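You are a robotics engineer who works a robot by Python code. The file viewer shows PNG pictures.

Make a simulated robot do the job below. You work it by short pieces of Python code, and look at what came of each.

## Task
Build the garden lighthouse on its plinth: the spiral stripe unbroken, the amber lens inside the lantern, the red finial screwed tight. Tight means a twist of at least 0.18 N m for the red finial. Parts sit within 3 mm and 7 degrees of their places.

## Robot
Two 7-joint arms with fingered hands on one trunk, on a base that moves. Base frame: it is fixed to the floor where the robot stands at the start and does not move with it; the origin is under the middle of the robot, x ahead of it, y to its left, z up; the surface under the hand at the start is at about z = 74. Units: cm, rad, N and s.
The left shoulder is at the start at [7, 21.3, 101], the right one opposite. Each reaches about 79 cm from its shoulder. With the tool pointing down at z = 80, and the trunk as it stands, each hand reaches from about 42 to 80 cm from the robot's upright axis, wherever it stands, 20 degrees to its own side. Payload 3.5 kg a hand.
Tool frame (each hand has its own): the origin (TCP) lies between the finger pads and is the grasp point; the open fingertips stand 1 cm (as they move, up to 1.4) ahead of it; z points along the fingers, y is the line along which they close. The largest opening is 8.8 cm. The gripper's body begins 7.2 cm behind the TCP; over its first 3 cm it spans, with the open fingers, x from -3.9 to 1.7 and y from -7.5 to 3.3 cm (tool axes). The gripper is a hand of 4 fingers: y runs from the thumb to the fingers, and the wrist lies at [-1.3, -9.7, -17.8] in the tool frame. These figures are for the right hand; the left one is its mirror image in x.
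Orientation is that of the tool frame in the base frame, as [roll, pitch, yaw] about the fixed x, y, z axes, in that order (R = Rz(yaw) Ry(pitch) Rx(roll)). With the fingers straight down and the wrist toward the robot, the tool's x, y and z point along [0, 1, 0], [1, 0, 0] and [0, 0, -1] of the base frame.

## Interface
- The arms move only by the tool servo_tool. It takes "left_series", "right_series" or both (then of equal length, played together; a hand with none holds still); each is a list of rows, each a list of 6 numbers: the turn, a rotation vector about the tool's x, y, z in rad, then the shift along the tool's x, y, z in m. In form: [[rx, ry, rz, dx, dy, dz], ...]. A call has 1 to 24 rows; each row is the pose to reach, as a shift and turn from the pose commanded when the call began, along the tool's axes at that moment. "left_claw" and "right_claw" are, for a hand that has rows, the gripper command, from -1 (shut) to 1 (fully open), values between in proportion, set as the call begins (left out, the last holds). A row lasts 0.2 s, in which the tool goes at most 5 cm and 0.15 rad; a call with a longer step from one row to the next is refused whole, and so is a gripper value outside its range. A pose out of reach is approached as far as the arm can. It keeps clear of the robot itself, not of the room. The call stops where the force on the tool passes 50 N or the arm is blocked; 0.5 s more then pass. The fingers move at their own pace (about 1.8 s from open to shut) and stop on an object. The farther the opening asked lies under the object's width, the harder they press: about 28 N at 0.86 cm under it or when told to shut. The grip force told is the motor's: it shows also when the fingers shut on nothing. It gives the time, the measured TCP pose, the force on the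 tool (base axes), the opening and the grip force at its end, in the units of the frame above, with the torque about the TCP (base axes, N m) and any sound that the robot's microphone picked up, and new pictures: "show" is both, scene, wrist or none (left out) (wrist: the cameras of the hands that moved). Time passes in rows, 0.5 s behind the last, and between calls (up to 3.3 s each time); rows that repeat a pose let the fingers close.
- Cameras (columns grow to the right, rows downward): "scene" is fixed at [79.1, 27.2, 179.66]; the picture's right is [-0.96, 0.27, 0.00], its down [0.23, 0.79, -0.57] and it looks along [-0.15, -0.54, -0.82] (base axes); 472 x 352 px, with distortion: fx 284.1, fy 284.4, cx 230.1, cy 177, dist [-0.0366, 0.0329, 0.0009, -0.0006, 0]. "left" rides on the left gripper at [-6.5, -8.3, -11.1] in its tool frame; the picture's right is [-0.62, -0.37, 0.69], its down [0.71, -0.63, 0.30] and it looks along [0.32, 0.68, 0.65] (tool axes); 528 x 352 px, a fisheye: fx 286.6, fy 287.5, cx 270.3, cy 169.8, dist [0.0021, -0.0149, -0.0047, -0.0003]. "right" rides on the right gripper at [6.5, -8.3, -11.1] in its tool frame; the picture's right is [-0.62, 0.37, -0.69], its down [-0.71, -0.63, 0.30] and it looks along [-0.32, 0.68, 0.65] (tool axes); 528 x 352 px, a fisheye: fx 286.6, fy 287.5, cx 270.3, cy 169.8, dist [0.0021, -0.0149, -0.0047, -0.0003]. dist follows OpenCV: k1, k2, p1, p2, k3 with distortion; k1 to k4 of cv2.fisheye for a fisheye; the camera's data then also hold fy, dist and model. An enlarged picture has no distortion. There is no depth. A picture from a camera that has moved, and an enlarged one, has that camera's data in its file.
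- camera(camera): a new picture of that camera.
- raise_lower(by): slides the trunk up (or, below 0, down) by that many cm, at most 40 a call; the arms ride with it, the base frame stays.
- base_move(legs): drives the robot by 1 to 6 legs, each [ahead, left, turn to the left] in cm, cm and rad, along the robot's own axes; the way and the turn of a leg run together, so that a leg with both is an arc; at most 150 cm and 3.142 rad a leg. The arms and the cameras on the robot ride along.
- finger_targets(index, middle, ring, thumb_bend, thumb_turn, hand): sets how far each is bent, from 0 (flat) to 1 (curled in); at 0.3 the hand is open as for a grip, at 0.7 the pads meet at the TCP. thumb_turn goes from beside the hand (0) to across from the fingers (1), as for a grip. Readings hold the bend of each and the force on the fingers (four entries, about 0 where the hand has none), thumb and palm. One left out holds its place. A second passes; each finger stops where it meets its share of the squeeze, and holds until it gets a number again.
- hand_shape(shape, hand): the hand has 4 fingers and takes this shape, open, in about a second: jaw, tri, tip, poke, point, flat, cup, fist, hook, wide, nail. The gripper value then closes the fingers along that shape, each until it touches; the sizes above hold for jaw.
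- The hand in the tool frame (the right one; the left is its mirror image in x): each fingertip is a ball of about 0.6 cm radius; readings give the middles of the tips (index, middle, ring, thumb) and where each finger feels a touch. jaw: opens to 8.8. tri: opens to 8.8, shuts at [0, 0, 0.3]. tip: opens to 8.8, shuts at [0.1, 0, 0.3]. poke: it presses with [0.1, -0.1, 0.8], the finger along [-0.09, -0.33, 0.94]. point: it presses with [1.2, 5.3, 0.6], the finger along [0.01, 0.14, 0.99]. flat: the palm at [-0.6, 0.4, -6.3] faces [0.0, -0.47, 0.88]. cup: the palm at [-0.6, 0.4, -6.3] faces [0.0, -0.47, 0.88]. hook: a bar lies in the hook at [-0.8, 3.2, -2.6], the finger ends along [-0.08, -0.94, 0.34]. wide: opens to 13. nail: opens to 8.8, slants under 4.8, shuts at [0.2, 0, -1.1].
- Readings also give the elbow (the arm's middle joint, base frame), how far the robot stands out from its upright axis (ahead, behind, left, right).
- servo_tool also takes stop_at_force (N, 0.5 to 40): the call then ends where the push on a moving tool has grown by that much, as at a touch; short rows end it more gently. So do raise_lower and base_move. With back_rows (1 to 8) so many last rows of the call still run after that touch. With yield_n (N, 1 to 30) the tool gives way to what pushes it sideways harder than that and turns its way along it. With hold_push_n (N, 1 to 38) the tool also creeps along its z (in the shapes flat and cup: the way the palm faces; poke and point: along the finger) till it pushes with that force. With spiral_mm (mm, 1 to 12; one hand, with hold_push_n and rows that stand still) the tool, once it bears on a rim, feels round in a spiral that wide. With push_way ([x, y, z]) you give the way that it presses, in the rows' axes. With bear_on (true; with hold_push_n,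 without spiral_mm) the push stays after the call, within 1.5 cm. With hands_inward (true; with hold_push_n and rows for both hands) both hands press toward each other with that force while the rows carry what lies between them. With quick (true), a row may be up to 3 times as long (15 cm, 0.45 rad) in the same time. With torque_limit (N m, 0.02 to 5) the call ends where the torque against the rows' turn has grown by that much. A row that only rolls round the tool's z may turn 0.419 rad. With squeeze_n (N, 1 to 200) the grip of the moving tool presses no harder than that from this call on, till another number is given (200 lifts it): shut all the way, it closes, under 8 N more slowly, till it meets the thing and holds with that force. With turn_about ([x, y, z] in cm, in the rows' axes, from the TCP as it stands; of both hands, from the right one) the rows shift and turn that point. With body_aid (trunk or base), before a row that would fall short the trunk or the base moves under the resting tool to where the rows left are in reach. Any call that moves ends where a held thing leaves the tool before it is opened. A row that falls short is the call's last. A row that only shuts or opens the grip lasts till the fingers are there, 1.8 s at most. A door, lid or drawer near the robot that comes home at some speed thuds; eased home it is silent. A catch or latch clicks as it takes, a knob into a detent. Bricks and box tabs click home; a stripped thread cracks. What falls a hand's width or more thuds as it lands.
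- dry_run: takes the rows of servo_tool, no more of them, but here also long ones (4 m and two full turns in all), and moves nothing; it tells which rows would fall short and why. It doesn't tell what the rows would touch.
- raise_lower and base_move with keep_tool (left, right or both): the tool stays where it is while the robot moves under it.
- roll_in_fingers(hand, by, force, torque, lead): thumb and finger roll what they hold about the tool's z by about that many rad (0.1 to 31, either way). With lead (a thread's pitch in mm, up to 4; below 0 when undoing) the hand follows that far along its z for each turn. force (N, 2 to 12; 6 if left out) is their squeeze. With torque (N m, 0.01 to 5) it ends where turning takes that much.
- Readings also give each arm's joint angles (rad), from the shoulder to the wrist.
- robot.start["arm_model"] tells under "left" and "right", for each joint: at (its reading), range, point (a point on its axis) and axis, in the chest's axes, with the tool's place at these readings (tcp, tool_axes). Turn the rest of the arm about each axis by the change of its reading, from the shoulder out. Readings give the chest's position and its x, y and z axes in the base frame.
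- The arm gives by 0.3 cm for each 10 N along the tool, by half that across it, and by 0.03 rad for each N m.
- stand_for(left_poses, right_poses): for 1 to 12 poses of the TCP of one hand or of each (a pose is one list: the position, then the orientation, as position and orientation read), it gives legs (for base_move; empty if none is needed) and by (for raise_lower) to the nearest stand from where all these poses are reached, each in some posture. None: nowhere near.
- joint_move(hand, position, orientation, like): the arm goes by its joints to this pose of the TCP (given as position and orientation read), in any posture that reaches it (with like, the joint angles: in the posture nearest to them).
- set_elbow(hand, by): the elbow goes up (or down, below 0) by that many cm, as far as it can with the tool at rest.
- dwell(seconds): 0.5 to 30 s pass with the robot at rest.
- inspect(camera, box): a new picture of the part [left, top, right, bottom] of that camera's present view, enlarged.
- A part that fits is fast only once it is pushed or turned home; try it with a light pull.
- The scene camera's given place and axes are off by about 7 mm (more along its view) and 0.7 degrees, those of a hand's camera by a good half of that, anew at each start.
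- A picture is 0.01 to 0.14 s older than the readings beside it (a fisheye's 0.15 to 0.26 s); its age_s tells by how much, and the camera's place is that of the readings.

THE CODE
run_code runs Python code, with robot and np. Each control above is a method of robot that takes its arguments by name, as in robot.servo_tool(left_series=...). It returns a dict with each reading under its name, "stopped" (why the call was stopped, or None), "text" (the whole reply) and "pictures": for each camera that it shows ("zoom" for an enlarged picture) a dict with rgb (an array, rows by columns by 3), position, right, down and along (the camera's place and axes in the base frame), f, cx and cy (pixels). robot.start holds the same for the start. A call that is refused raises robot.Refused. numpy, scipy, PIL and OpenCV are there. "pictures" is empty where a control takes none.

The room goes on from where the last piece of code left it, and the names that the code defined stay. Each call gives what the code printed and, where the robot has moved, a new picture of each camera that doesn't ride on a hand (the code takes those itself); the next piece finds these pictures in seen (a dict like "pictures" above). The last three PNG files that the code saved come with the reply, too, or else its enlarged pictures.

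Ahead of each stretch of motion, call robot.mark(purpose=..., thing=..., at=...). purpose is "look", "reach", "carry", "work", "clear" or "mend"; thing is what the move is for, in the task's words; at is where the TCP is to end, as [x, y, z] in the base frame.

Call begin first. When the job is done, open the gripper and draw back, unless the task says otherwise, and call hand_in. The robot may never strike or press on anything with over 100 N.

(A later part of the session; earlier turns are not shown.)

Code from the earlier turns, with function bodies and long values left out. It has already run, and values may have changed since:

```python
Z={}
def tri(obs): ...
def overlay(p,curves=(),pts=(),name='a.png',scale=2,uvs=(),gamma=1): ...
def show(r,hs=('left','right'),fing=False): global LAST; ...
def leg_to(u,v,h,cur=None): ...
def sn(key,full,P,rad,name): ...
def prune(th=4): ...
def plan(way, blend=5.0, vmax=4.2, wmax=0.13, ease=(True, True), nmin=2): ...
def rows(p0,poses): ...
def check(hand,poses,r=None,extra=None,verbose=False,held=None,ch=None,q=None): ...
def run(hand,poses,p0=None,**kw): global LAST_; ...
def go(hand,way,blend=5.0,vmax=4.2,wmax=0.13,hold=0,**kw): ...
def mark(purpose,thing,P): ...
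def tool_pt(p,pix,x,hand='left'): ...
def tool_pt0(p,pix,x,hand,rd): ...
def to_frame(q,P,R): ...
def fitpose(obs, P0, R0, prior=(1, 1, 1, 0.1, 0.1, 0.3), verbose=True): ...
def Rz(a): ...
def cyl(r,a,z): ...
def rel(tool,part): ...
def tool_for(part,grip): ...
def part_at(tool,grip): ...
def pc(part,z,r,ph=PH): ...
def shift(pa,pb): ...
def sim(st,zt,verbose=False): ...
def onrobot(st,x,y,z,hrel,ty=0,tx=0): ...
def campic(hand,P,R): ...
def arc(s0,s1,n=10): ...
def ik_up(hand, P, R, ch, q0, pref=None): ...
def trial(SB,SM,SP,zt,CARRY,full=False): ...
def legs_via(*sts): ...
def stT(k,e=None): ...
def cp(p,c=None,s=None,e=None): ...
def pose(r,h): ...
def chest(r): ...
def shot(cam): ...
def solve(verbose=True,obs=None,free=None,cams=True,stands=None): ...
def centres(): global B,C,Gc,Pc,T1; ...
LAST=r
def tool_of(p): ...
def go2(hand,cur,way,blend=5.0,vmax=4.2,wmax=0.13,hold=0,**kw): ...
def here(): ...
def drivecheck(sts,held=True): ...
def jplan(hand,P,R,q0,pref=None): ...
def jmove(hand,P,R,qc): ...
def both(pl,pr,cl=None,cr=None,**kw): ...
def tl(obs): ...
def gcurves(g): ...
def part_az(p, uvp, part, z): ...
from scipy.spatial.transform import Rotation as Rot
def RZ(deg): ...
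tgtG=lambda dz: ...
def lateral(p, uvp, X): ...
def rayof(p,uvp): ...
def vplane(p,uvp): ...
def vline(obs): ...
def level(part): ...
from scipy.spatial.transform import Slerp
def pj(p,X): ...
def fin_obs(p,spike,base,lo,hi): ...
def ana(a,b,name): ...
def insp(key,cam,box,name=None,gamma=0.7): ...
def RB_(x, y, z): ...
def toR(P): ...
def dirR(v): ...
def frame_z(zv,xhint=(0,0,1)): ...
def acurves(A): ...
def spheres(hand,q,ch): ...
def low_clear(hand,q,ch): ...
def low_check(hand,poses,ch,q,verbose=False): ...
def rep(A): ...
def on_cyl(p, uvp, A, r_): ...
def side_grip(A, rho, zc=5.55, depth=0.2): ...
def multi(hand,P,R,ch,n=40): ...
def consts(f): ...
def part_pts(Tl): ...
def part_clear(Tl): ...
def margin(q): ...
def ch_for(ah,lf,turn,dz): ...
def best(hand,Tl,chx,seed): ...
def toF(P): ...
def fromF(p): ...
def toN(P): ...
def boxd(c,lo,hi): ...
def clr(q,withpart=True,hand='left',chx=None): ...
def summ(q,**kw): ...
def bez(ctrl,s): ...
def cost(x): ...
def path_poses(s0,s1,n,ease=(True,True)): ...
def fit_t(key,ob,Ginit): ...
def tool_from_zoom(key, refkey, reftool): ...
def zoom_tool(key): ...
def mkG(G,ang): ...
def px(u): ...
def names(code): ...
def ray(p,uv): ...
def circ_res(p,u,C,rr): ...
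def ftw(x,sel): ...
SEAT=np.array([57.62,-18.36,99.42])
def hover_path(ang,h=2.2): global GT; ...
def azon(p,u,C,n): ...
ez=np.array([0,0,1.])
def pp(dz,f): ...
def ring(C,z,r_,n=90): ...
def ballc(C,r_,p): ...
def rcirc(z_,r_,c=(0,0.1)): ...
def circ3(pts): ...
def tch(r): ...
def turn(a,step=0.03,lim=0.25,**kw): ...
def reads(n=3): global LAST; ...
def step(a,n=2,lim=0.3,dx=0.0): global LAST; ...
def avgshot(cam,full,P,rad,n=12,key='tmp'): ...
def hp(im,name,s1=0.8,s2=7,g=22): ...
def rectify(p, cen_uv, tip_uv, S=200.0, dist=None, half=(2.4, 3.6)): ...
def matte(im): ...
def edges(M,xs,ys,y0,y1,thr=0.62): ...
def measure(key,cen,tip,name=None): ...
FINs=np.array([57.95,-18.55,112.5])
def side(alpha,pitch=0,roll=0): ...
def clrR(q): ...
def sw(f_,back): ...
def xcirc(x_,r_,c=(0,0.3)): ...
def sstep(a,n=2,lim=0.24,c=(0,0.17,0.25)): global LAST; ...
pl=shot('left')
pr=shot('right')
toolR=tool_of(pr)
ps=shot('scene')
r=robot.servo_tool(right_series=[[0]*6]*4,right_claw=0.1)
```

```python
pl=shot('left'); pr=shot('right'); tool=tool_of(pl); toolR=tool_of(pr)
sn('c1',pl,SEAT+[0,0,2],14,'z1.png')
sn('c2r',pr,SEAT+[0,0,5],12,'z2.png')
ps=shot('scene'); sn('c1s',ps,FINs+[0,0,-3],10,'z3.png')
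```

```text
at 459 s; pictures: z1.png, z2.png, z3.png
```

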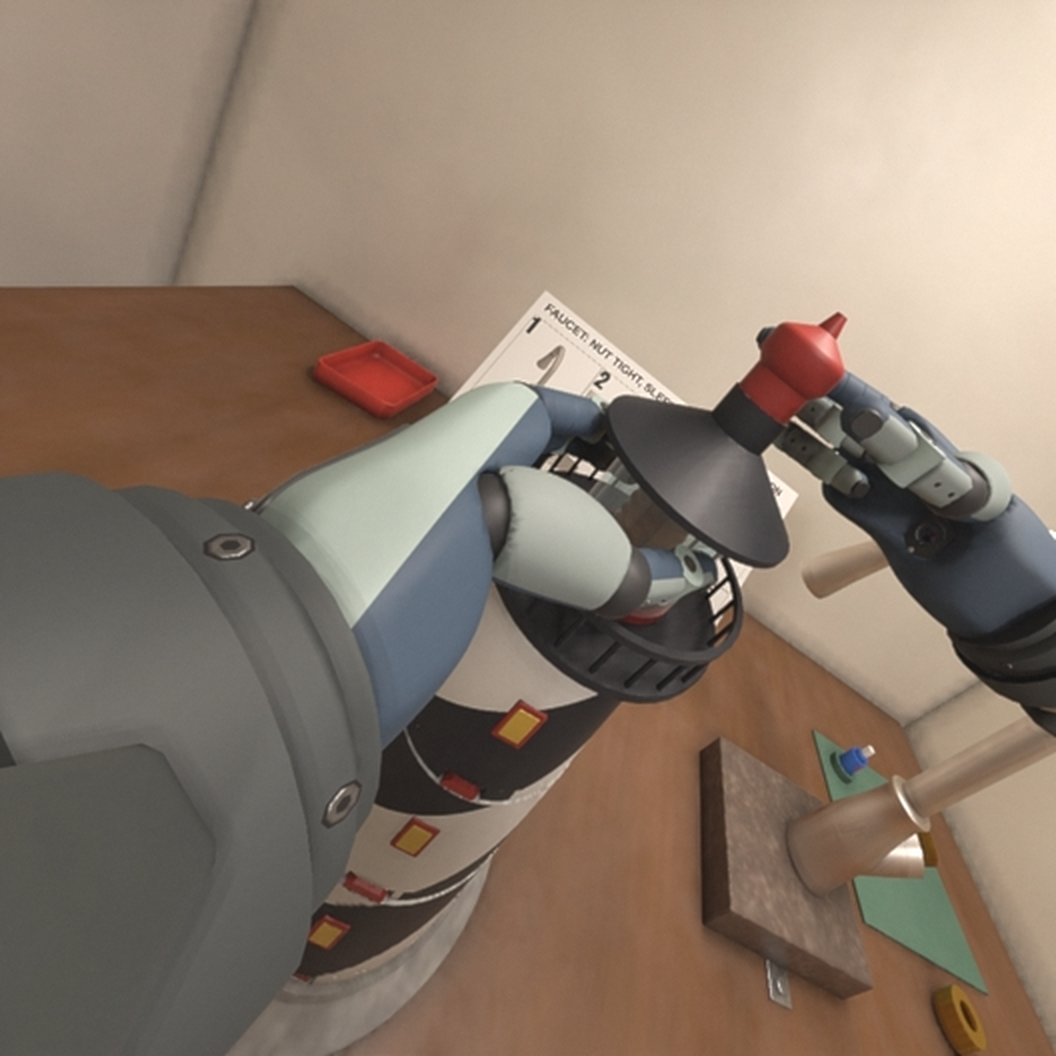

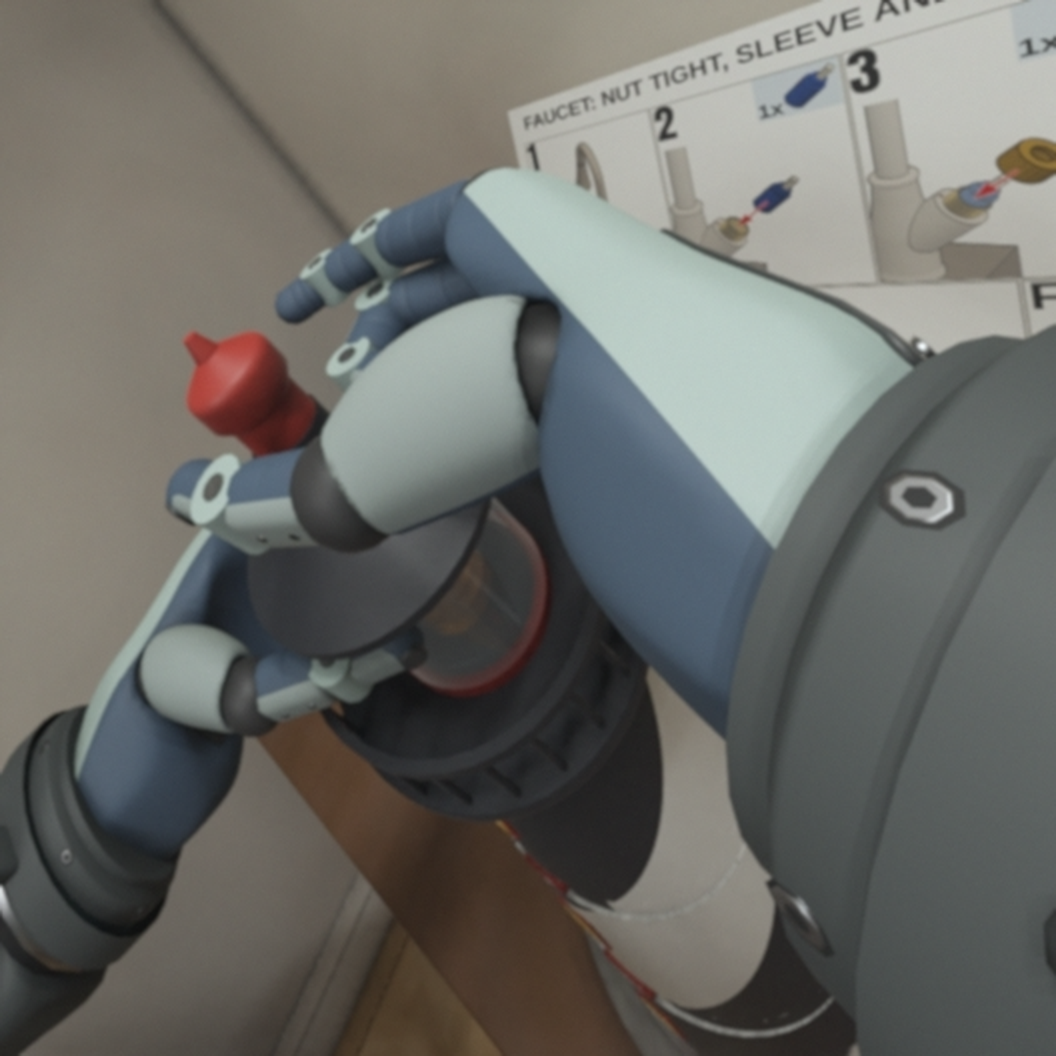

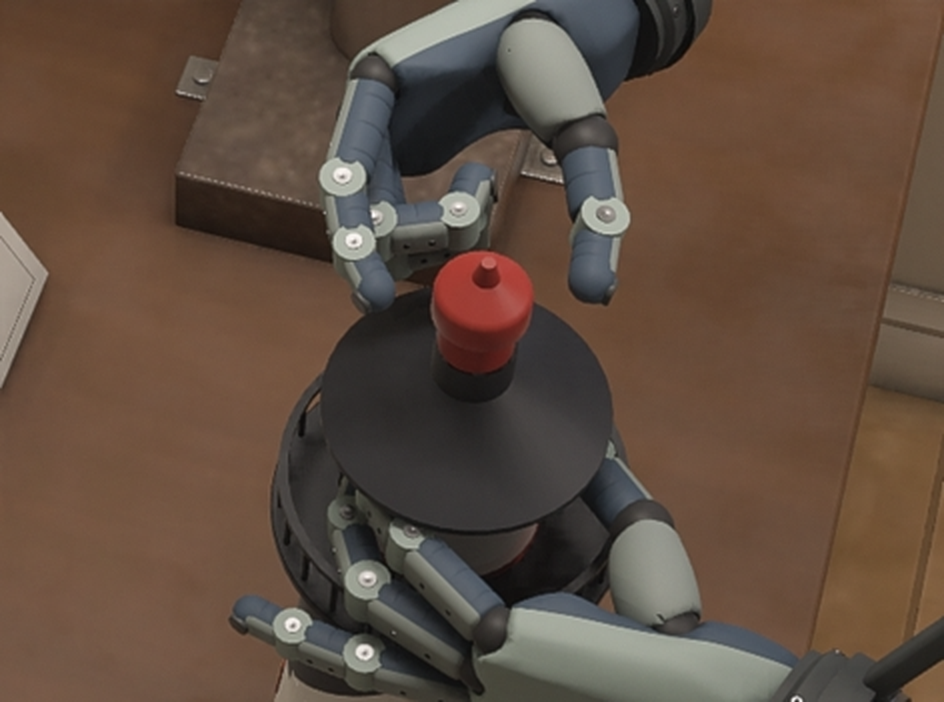

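```python
sn('d2r',pr,toolR[0]+toolR[1]@np.array([0,0.8,-1]),4.5,'z1.png')
sn('d2s',ps,toolR[0]+toolR[1]@np.array([0,0,-1.5]),5.5,'z2.png')
sn('d2',pl,FINs+[0,0,-0.3],4.5,'z3.png')
tipsR=np.array(LAST['right_fingertips'])
overlay(Z['d2'],[ballc(toolR[0]+toolR[1]@t_,0.6,Z['d2']) for t_ in tipsR[[0,1,3]]],name='z3.png',scale=2,gamma=0.7)
overlay(Z['d2s'],[ballc(toolR[0]+toolR[1]@t_,0.6,Z['d2s']) for t_ in tipsR[[0,1,3]]],name='z2.png',scale=2,gamma=0.7)
```

```text
at 459 s; pictures: z1.png, z3.png, z2.png
```

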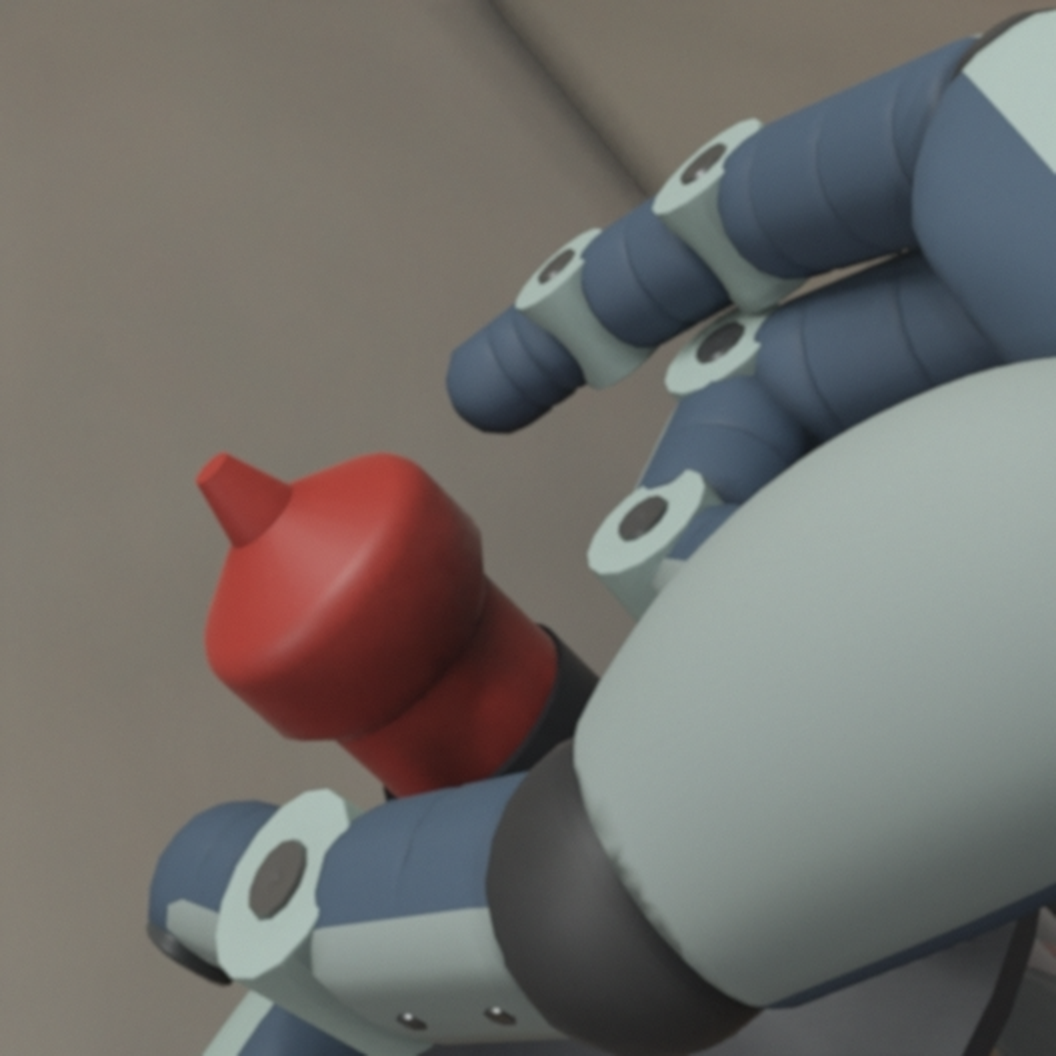

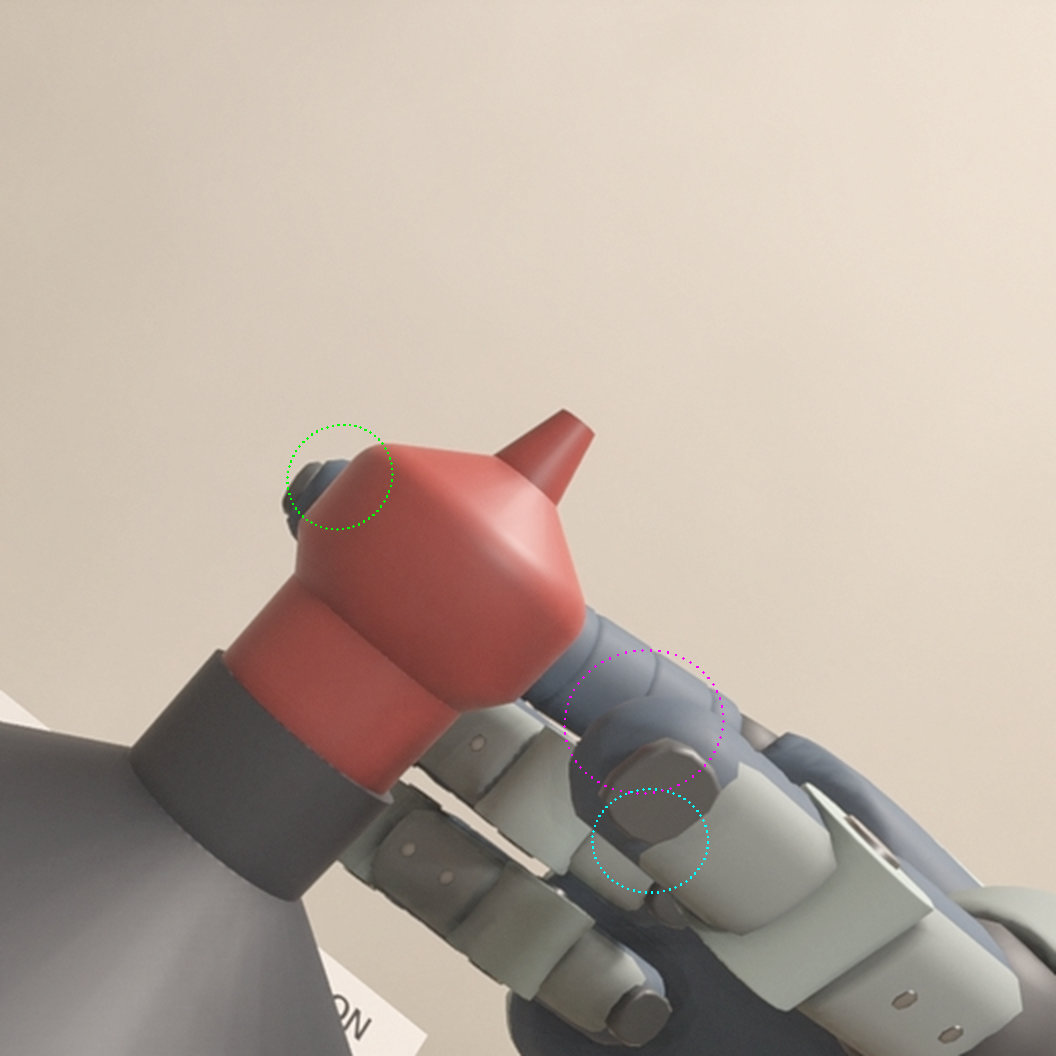

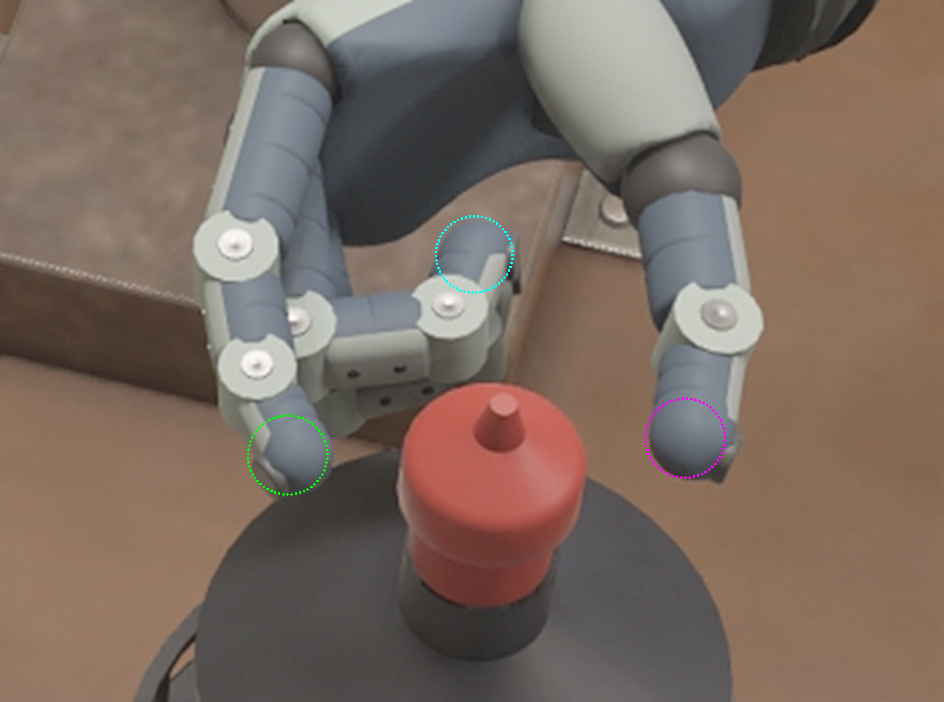

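```python
for nm,a,b in [('mDIP',(643,519),(448,303)),('mPIP',(720,343),(297,320)),('iDIP',(557,268),(256,365)),('iPIP',(703,164),(235,243)),('tIP',(278,879),(717,314)),('itip',(502,376),(290,453)),('spike',(211,469),(503,405))]:
    X,res_=tri([(cp(Z['d2r']),a,2),(cp(Z['d2s']),b,2)]); print(nm,(toolR[1].T@(X-toolR[0])).round(2),res_)
X,res_=tri([(cp(Z['d2r']),(211,469),2),(cp(Z['d2']),(579+5,422-38),2)]); print('spike L',(toolR[1].T@(X-toolR[0])).round(2),res_)
```

```text
mDIP [-0.16  0.25 -2.62] [0.04, 0.04]
mPIP [-0.28  2.63 -2.54] [0.01, 0.01]
iDIP [ 0.75  3.45 -0.89] [0.03, 0.03]
iPIP [ 1.07  3.6  -3.01] [0.03, 0.03]
tIP [ 0.76 -3.7  -1.5 ] [0.05, 0.05]
itip [0.06 2.98 0.29] [0.04, 0.04]
spike [ 1.97 -0.01  0.97] [0.03, 0.03]
spike L [ 2.   -0.08  0.92] [0.01, 0.01]
at 459 s; pictures: none, as the robot has not moved
```

```python
pR=toolR
BUL=toolR[0]+toolR[1]@np.array([0.18,-0.03,0.88])
Rc=side(119,12)
zh=Rc[:,2].copy(); zh[2]=0; zh/=np.linalg.norm(zh)
Pc=BUL+zh*0.66+ez*0.08-Rc[:,1]*0.12
sl=Slerp([0,1],Rot.from_matrix([pR[1],Rc]))
seq=[(pR[0]+(Pc-pR[0])*f2,sl(f1).as_matrix()) for f1,f2 in zip((0.12,0.38,0.68,0.9,1,1,1,1,1),(0.03,0.15,0.35,0.6,0.8,0.94,1,1,1))]
print(robot.dry_run(right_series=rows(pR,seq))['text'][:100])
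mark('reach','red finial (caged deep in the pinch)',Pc)
r=robot.servo_tool(right_series=rows(pR,seq),right_claw=0.0)
show(r,('left','right'),True); print(r.get('right_mean force'),r.get('left_mean force'))
```

```text
every row is in reach
right fingertips at the last pose, as now bent (base frame): [[60.9, -17.5, 11
t 460.4 stopped: None base [ 9.39 15.9 ] 14.6 chest z 119.39 {}
  left uv [ 57.77  15.4  105.2 ] hd 33.3 z [ 0.55 -0.84  0.  ] F [-0.3, 0.2, 0.0] M [-0.02, 0.06, -0.04] w 4.46 grip 10.4 q [0.651, 0.314, 1.758, 2.042, -0.737, 0.684, -1.239] elb [26.74 48.75 96.98]
   tips [[-0.76, 4.02, 0.37], [1.09, 4.01, 0.44], [2.7, 8.25, -1.98], [0.31, -1.87, 0.35]] bend [0.39, 0.39, 0.0, 0.67, 1.0] ff [6.4, 3.5, 0.0, 0.0, 10.4, 0.0] {'left_touch': [[-0.8, 3.75, 0.1], [1.05, 3.81, 0.4], None, [0.3, -1.84, 0.34]]}
  right uv [ 58.16  16.1  112.69] hd 28.8 z [-0.47  0.86 -0.21] F [0.0, 0.9, -0.3] M [0.02, -0.01, 0.0] w 4.39 grip 0.1 q [2.386, 0.632, -0.068, 1.948, -1.059, -0.264, 0.126] elb [ 43.91 -15.6  134.84]
   tips [[-0.01, 2.68, 0.31], [-0.65, -0.29, -3.97], [-2.07, -0.64, -4.65], [0.02, -2.88, 0.25]] bend [0.5, 0.93, 0.95, 0.52, 1.0] ff [0.0, 0.1, 0.0, 0.0, 0.0, 0.0] {}
[0.11, 0.57, 0.08] [-0.38, -0.48, -0.12]
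at 460 s; pictures: scene
```

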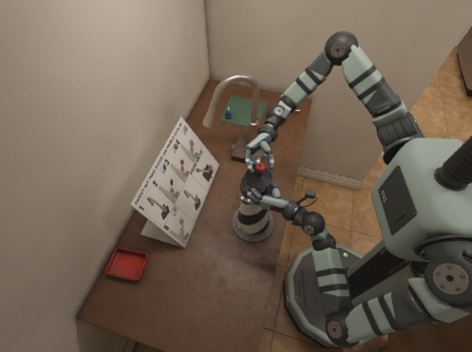

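```python
pl=shot('left'); pr=shot('right'); tool=tool_of(pl); toolR=tool_of(pr); ps=shot('scene')
sn('e2r',pr,BUL,4.5,'z1.png')
sn('e2s',ps,BUL,5.0,'z2.png')
sn('e2',pl,BUL+[0,0,-0.3],4.5,'z3.png')
```

```text
at 460 s; pictures: z1.png, z2.png, z3.png
```

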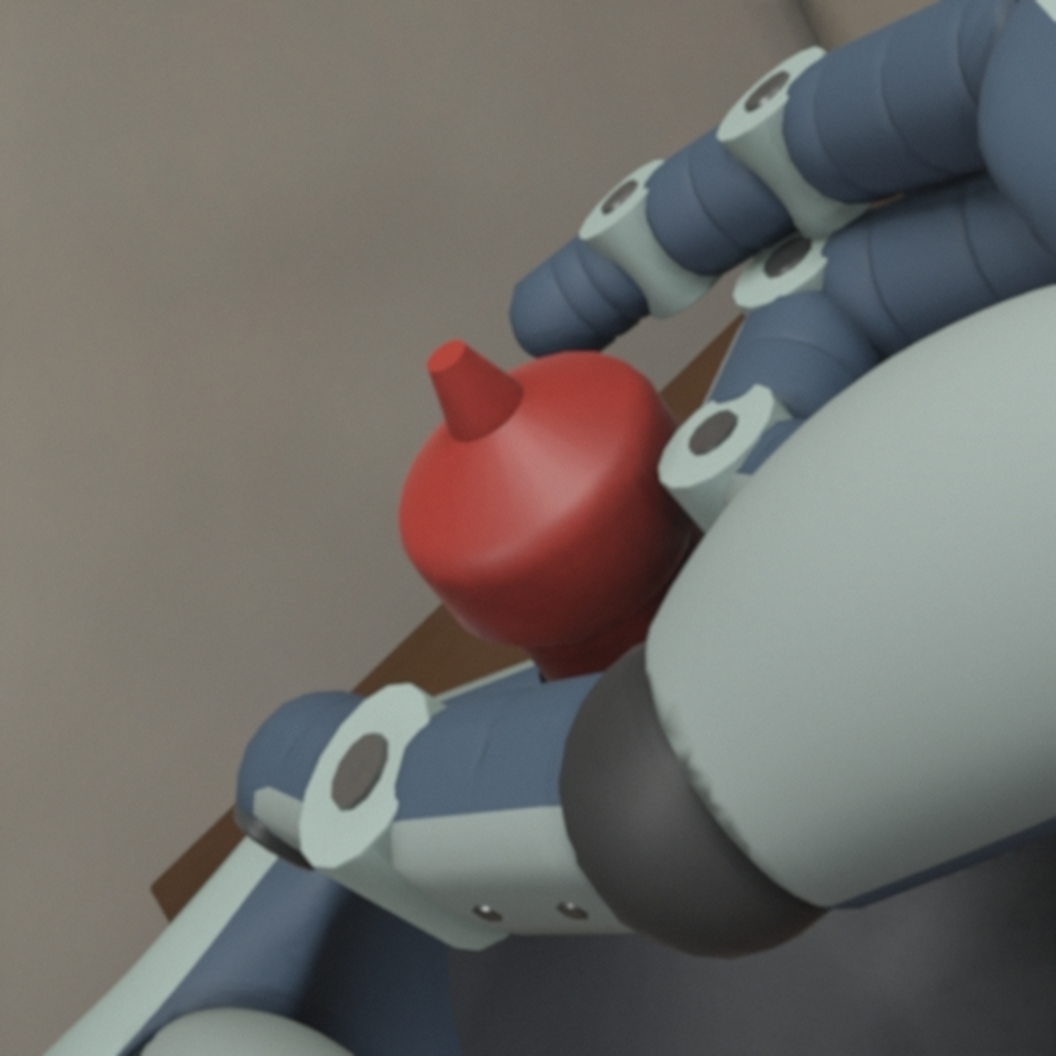

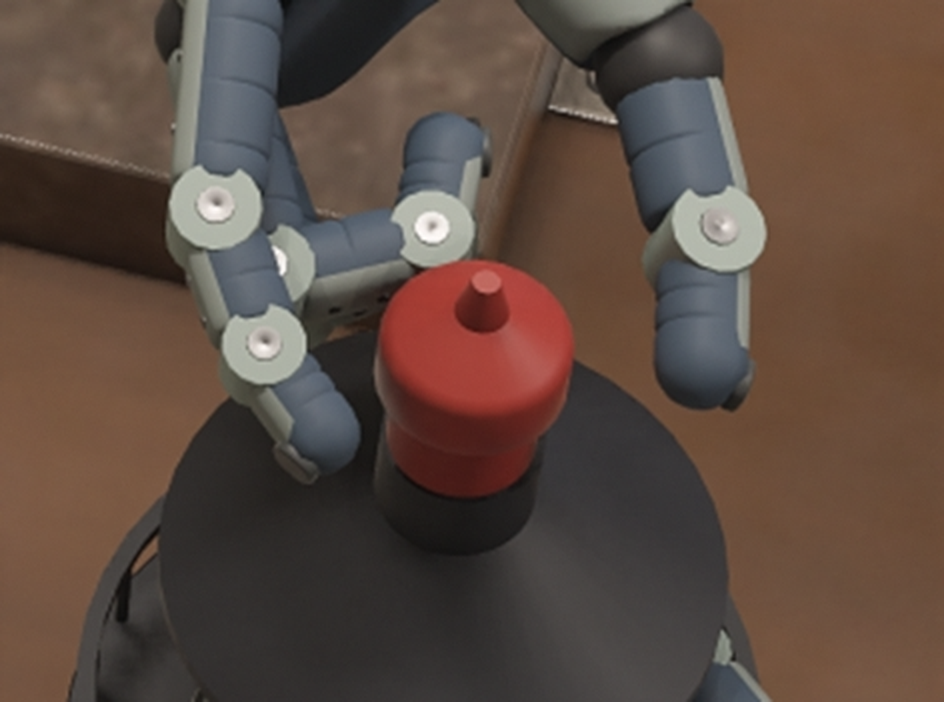

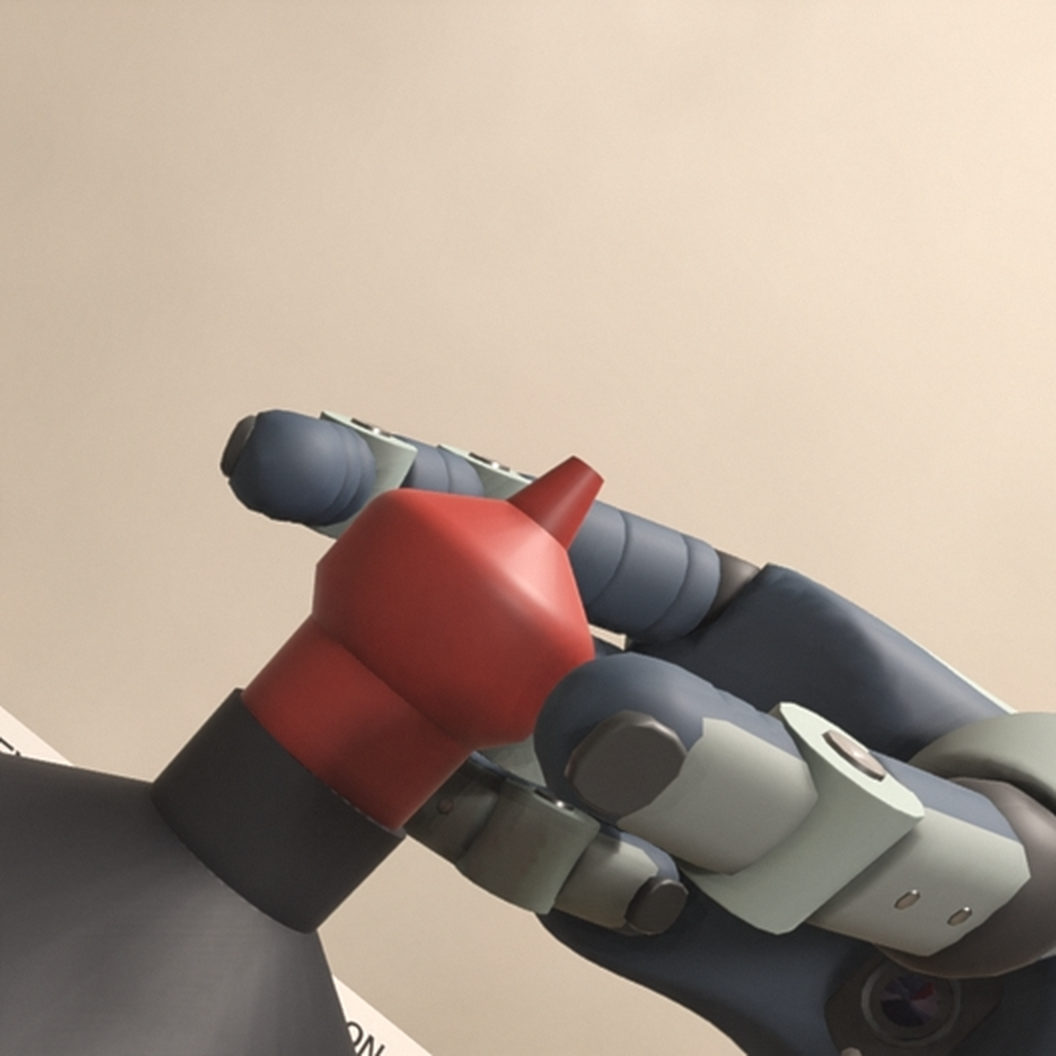

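```python
X,res=tri([(cp(Z['e2r']),(448,355),2),(cp(Z['e2s']),(486,285),2),(cp(Z['e2']),(591,469),2)])
print(X,res)
print(toolR)
print(BUL,FINs)
```

```text
[ 57.9  -18.2  114.28] [0.13, 0.09, 0.15]
(array([ 57.88, -17.65, 112.71]), array([[ 0.01,  1.  ,  0.07],
       [ 0.21, -0.07,  0.98],
       [ 0.98, -0.  , -0.21]]))
[ 57.96 -18.08 112.65] [ 57.95 -18.55 112.5 ]
at 460 s; pictures: none, as the robot has not moved
```

```python
pl=shot('left'); pr=shot('right'); ps=shot('scene')
toolR=tool_of(pr)
P,R=pose(LAST,'right')
print(P,R.round(3), toolR[0])
print('spike in tool', R.T@(X-P), toolR[1].T@(X-toolR[0]))
B=X-np.array([0,0,14.6-12.8])
print('barrel in tool', R.T@(B-P), toolR[1].T@(B-toolR[0]))
sn('f1r',pr,B,5,'f1r.png'); sn('f1l',pl,B,5,'f1l.png'); sn('f1s',ps,B,6,'f1s.png')
for k in LAST:
    if k.startswith('right'): print(k,LAST[k])
```

```text
[ 57.69 -17.72 112.69] [[ 0.02  1.    0.06]
 [ 0.21 -0.07  0.98]
 [ 0.98 -0.   -0.21]] [ 57.88 -17.65 112.71]
spike in tool [ 1.46  0.24 -0.79] [ 1.43  0.05 -0.87]
barrel in tool [-0.3   0.25 -0.42] [-0.33  0.06 -0.49]
right_position [57.79, -17.8, 112.69]
right_orientation [-3.122, -1.363, 1.487]
right_contact_force [0.0, 0.9, -0.3]
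right_mean force [0.11, 0.57, 0.08]
right_moment [0.02, -0.01, 0.0]
right_gripper_width 4.39
right_finger_force 0.1
right_shape tip
right_bend [0.5, 0.93, 0.95, 0.52, 1.0]
right_finger forces [0.0, 0.1, 0.0, 0.0, 0.0, 0.0]
right_fingertips [[-0.01, 2.68, 0.31], [-0.65, -0.29, -3.97], [-2.07, -0.64, -4.65], [0.02, -2.88, 0.25]]
right_joint angles [2.386, 0.632, -0.068, 1.948, -1.059, -0.264, 0.126]
right_elbow [28.62, -36.77, 134.84]
right joints allow a turn about the tool's z of [3.142, -1.571]
at 460 s; pictures: f1r.png, f1l.png, f1s.png
```

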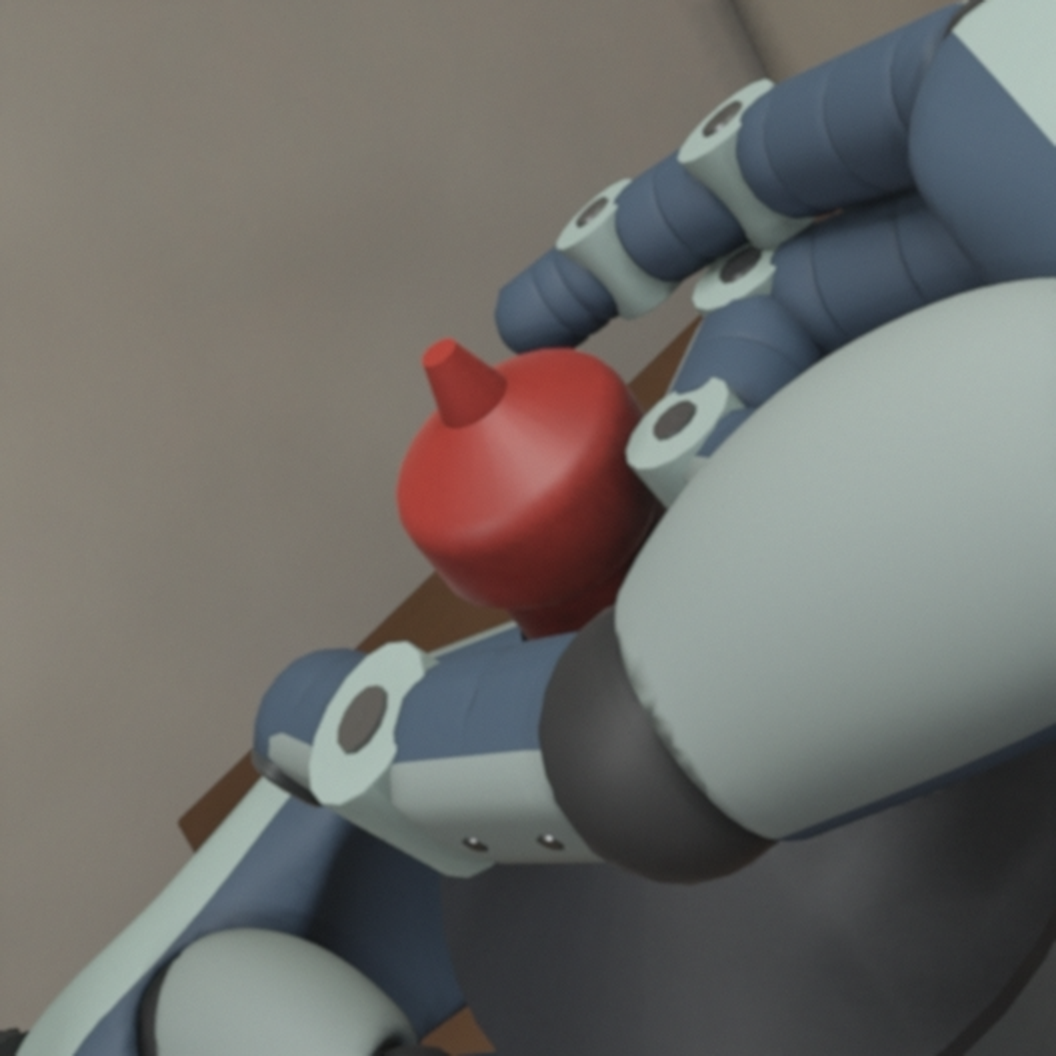

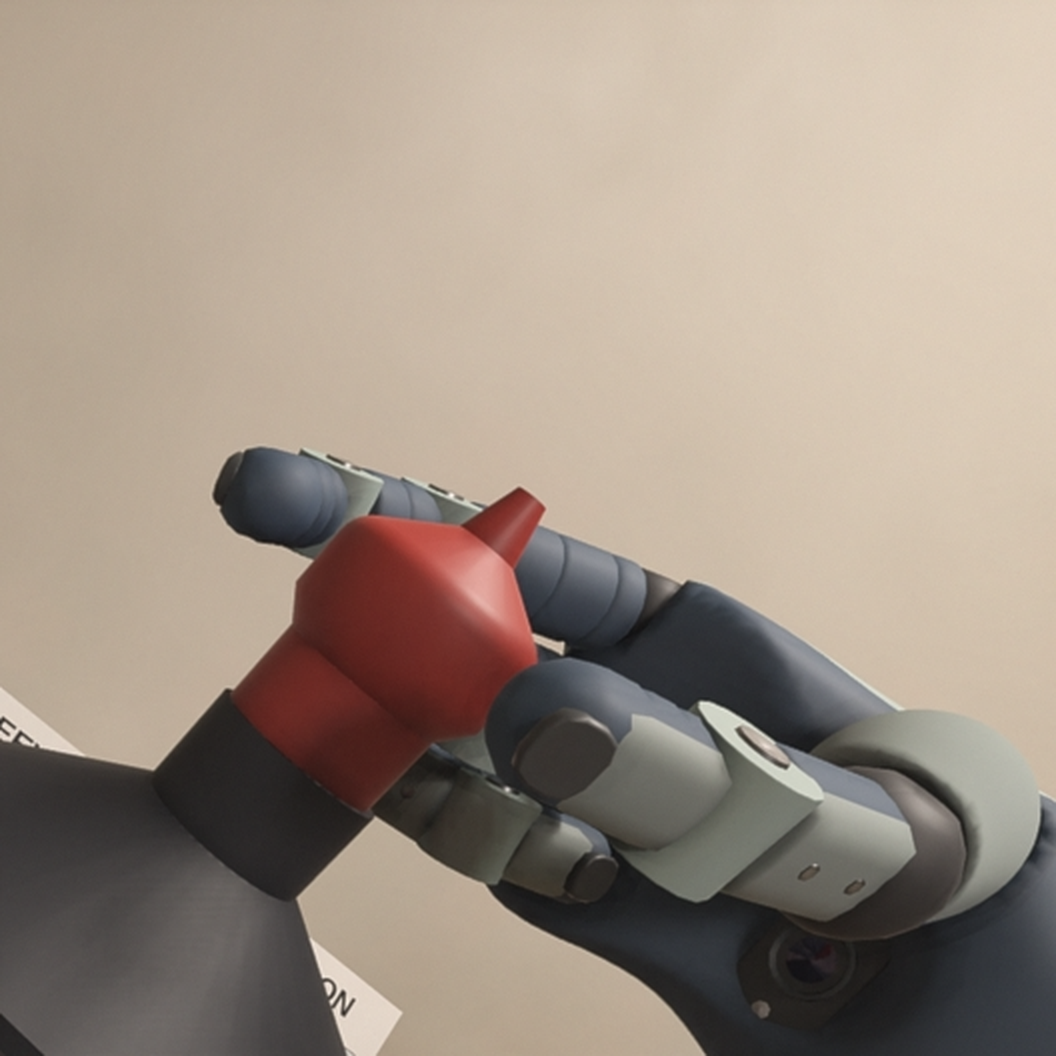

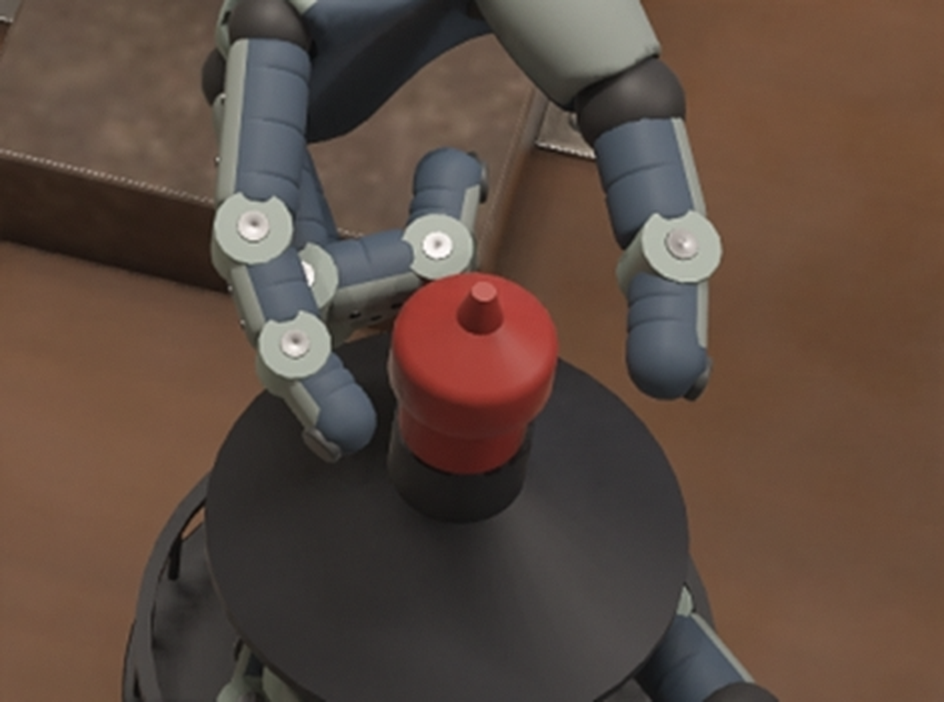

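```python
P,R=pose(LAST,'right')
d=np.array([-0.17*0.98,0.33,0.17*0.21-0.03])
mark('reach','red finial',P+R@d)
r=robot.servo_tool(right_series=[[0,0,0,*map(float,d/100)]],stop_at_force=4); show(r,('right',),True)
r=robot.servo_tool(right_series=[[0,0,0,0,0,0]]*3,right_claw=-1,squeeze_n=18); show(r,('left','right'),True)
pl=shot('left'); pr=shot('right'); ps=shot('scene')
sn('f2r',pr,B,5,'f2r.png'); sn('f2l',pl,B,5,'f2l.png'); sn('f2s',ps,B,6,'f2s.png')
```

```text
t 461.0 stopped: None base [ 9.39 15.9 ] 14.6 chest z 119.4 {}
  right uv [ 58.55  16.46 112.48] hd 28.8 z [-0.47  0.86 -0.21] F [0.7, 0.8, -0.1] M [-0.03, 0.01, 0.01] w 4.39 grip 0.1 q [2.37, 0.628, -0.056, 1.932, -1.058, -0.262, 0.133] elb [ 44.13 -15.24 134.58]
   tips [[-0.01, 2.68, 0.31], [-0.65, -0.29, -3.97], [-2.07, -0.64, -4.65], [0.02, -2.88, 0.25]] bend [0.5, 0.93, 0.95, 0.52, 1.0] ff [0.0, 0.0, 0.0, 0.0, 0.0, 0.1] {}
t 463.3 stopped: None base [ 9.39 15.9 ] 14.6 chest z 119.4 {}
  left uv [ 57.81  15.47 105.18] hd 33.3 z [ 0.55 -0.84  0.  ] F [0.9, -2.5, 0.3] M [-0.01, 0.05, -0.03] w 4.34 grip 7.5 q [0.653, 0.312, 1.758, 2.04, -0.735, 0.684, -1.237] elb [27.01 48.78 96.88]
   tips [[-0.67, 3.9, 0.37], [1.1, 3.9, 0.51], [2.7, 8.25, -1.98], [0.21, -1.83, 0.4]] bend [0.4, 0.39, 0.0, 0.66, 1.0] ff [5.5, 3.0, 0.0, 0.0, 7.5, 0.0] {'left_touch': [[-0.7, 3.78, 0.25], [1.11, 3.8, 0.36], None, [0.17, -1.77, 0.25]]}
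  right uv [ 58.31  16.36 112.6 ] hd 28.8 z [-0.47  0.86 -0.21] F [-2.2, 2.5, 1.1] M [-0.03, 0.02, -0.02] w 1.16 grip 18.2 q [2.372, 0.628, -0.056, 1.936, -1.058, -0.26, 0.131] elb [ 43.73 -15.27 134.52]
   tips [[0.07, 0.46, 0.03], [-0.7, -0.18, -4.77], [-2.14, -0.49, -5.33], [0.09, -0.78, 0.17]] bend [0.71, 1.0, 1.0, 0.65, 1.0] ff [12.4, 0.7, 0.1, 0.0, 13.7, 0.1] {'right_touch': [[0.18, 1.05, -0.46], [-0.69, 0.37, -2.58], None, [0.08, -1.08, -0.78]]}
at 463 s; pictures: scene, f2r.png, f2l.png, f2s.png
```

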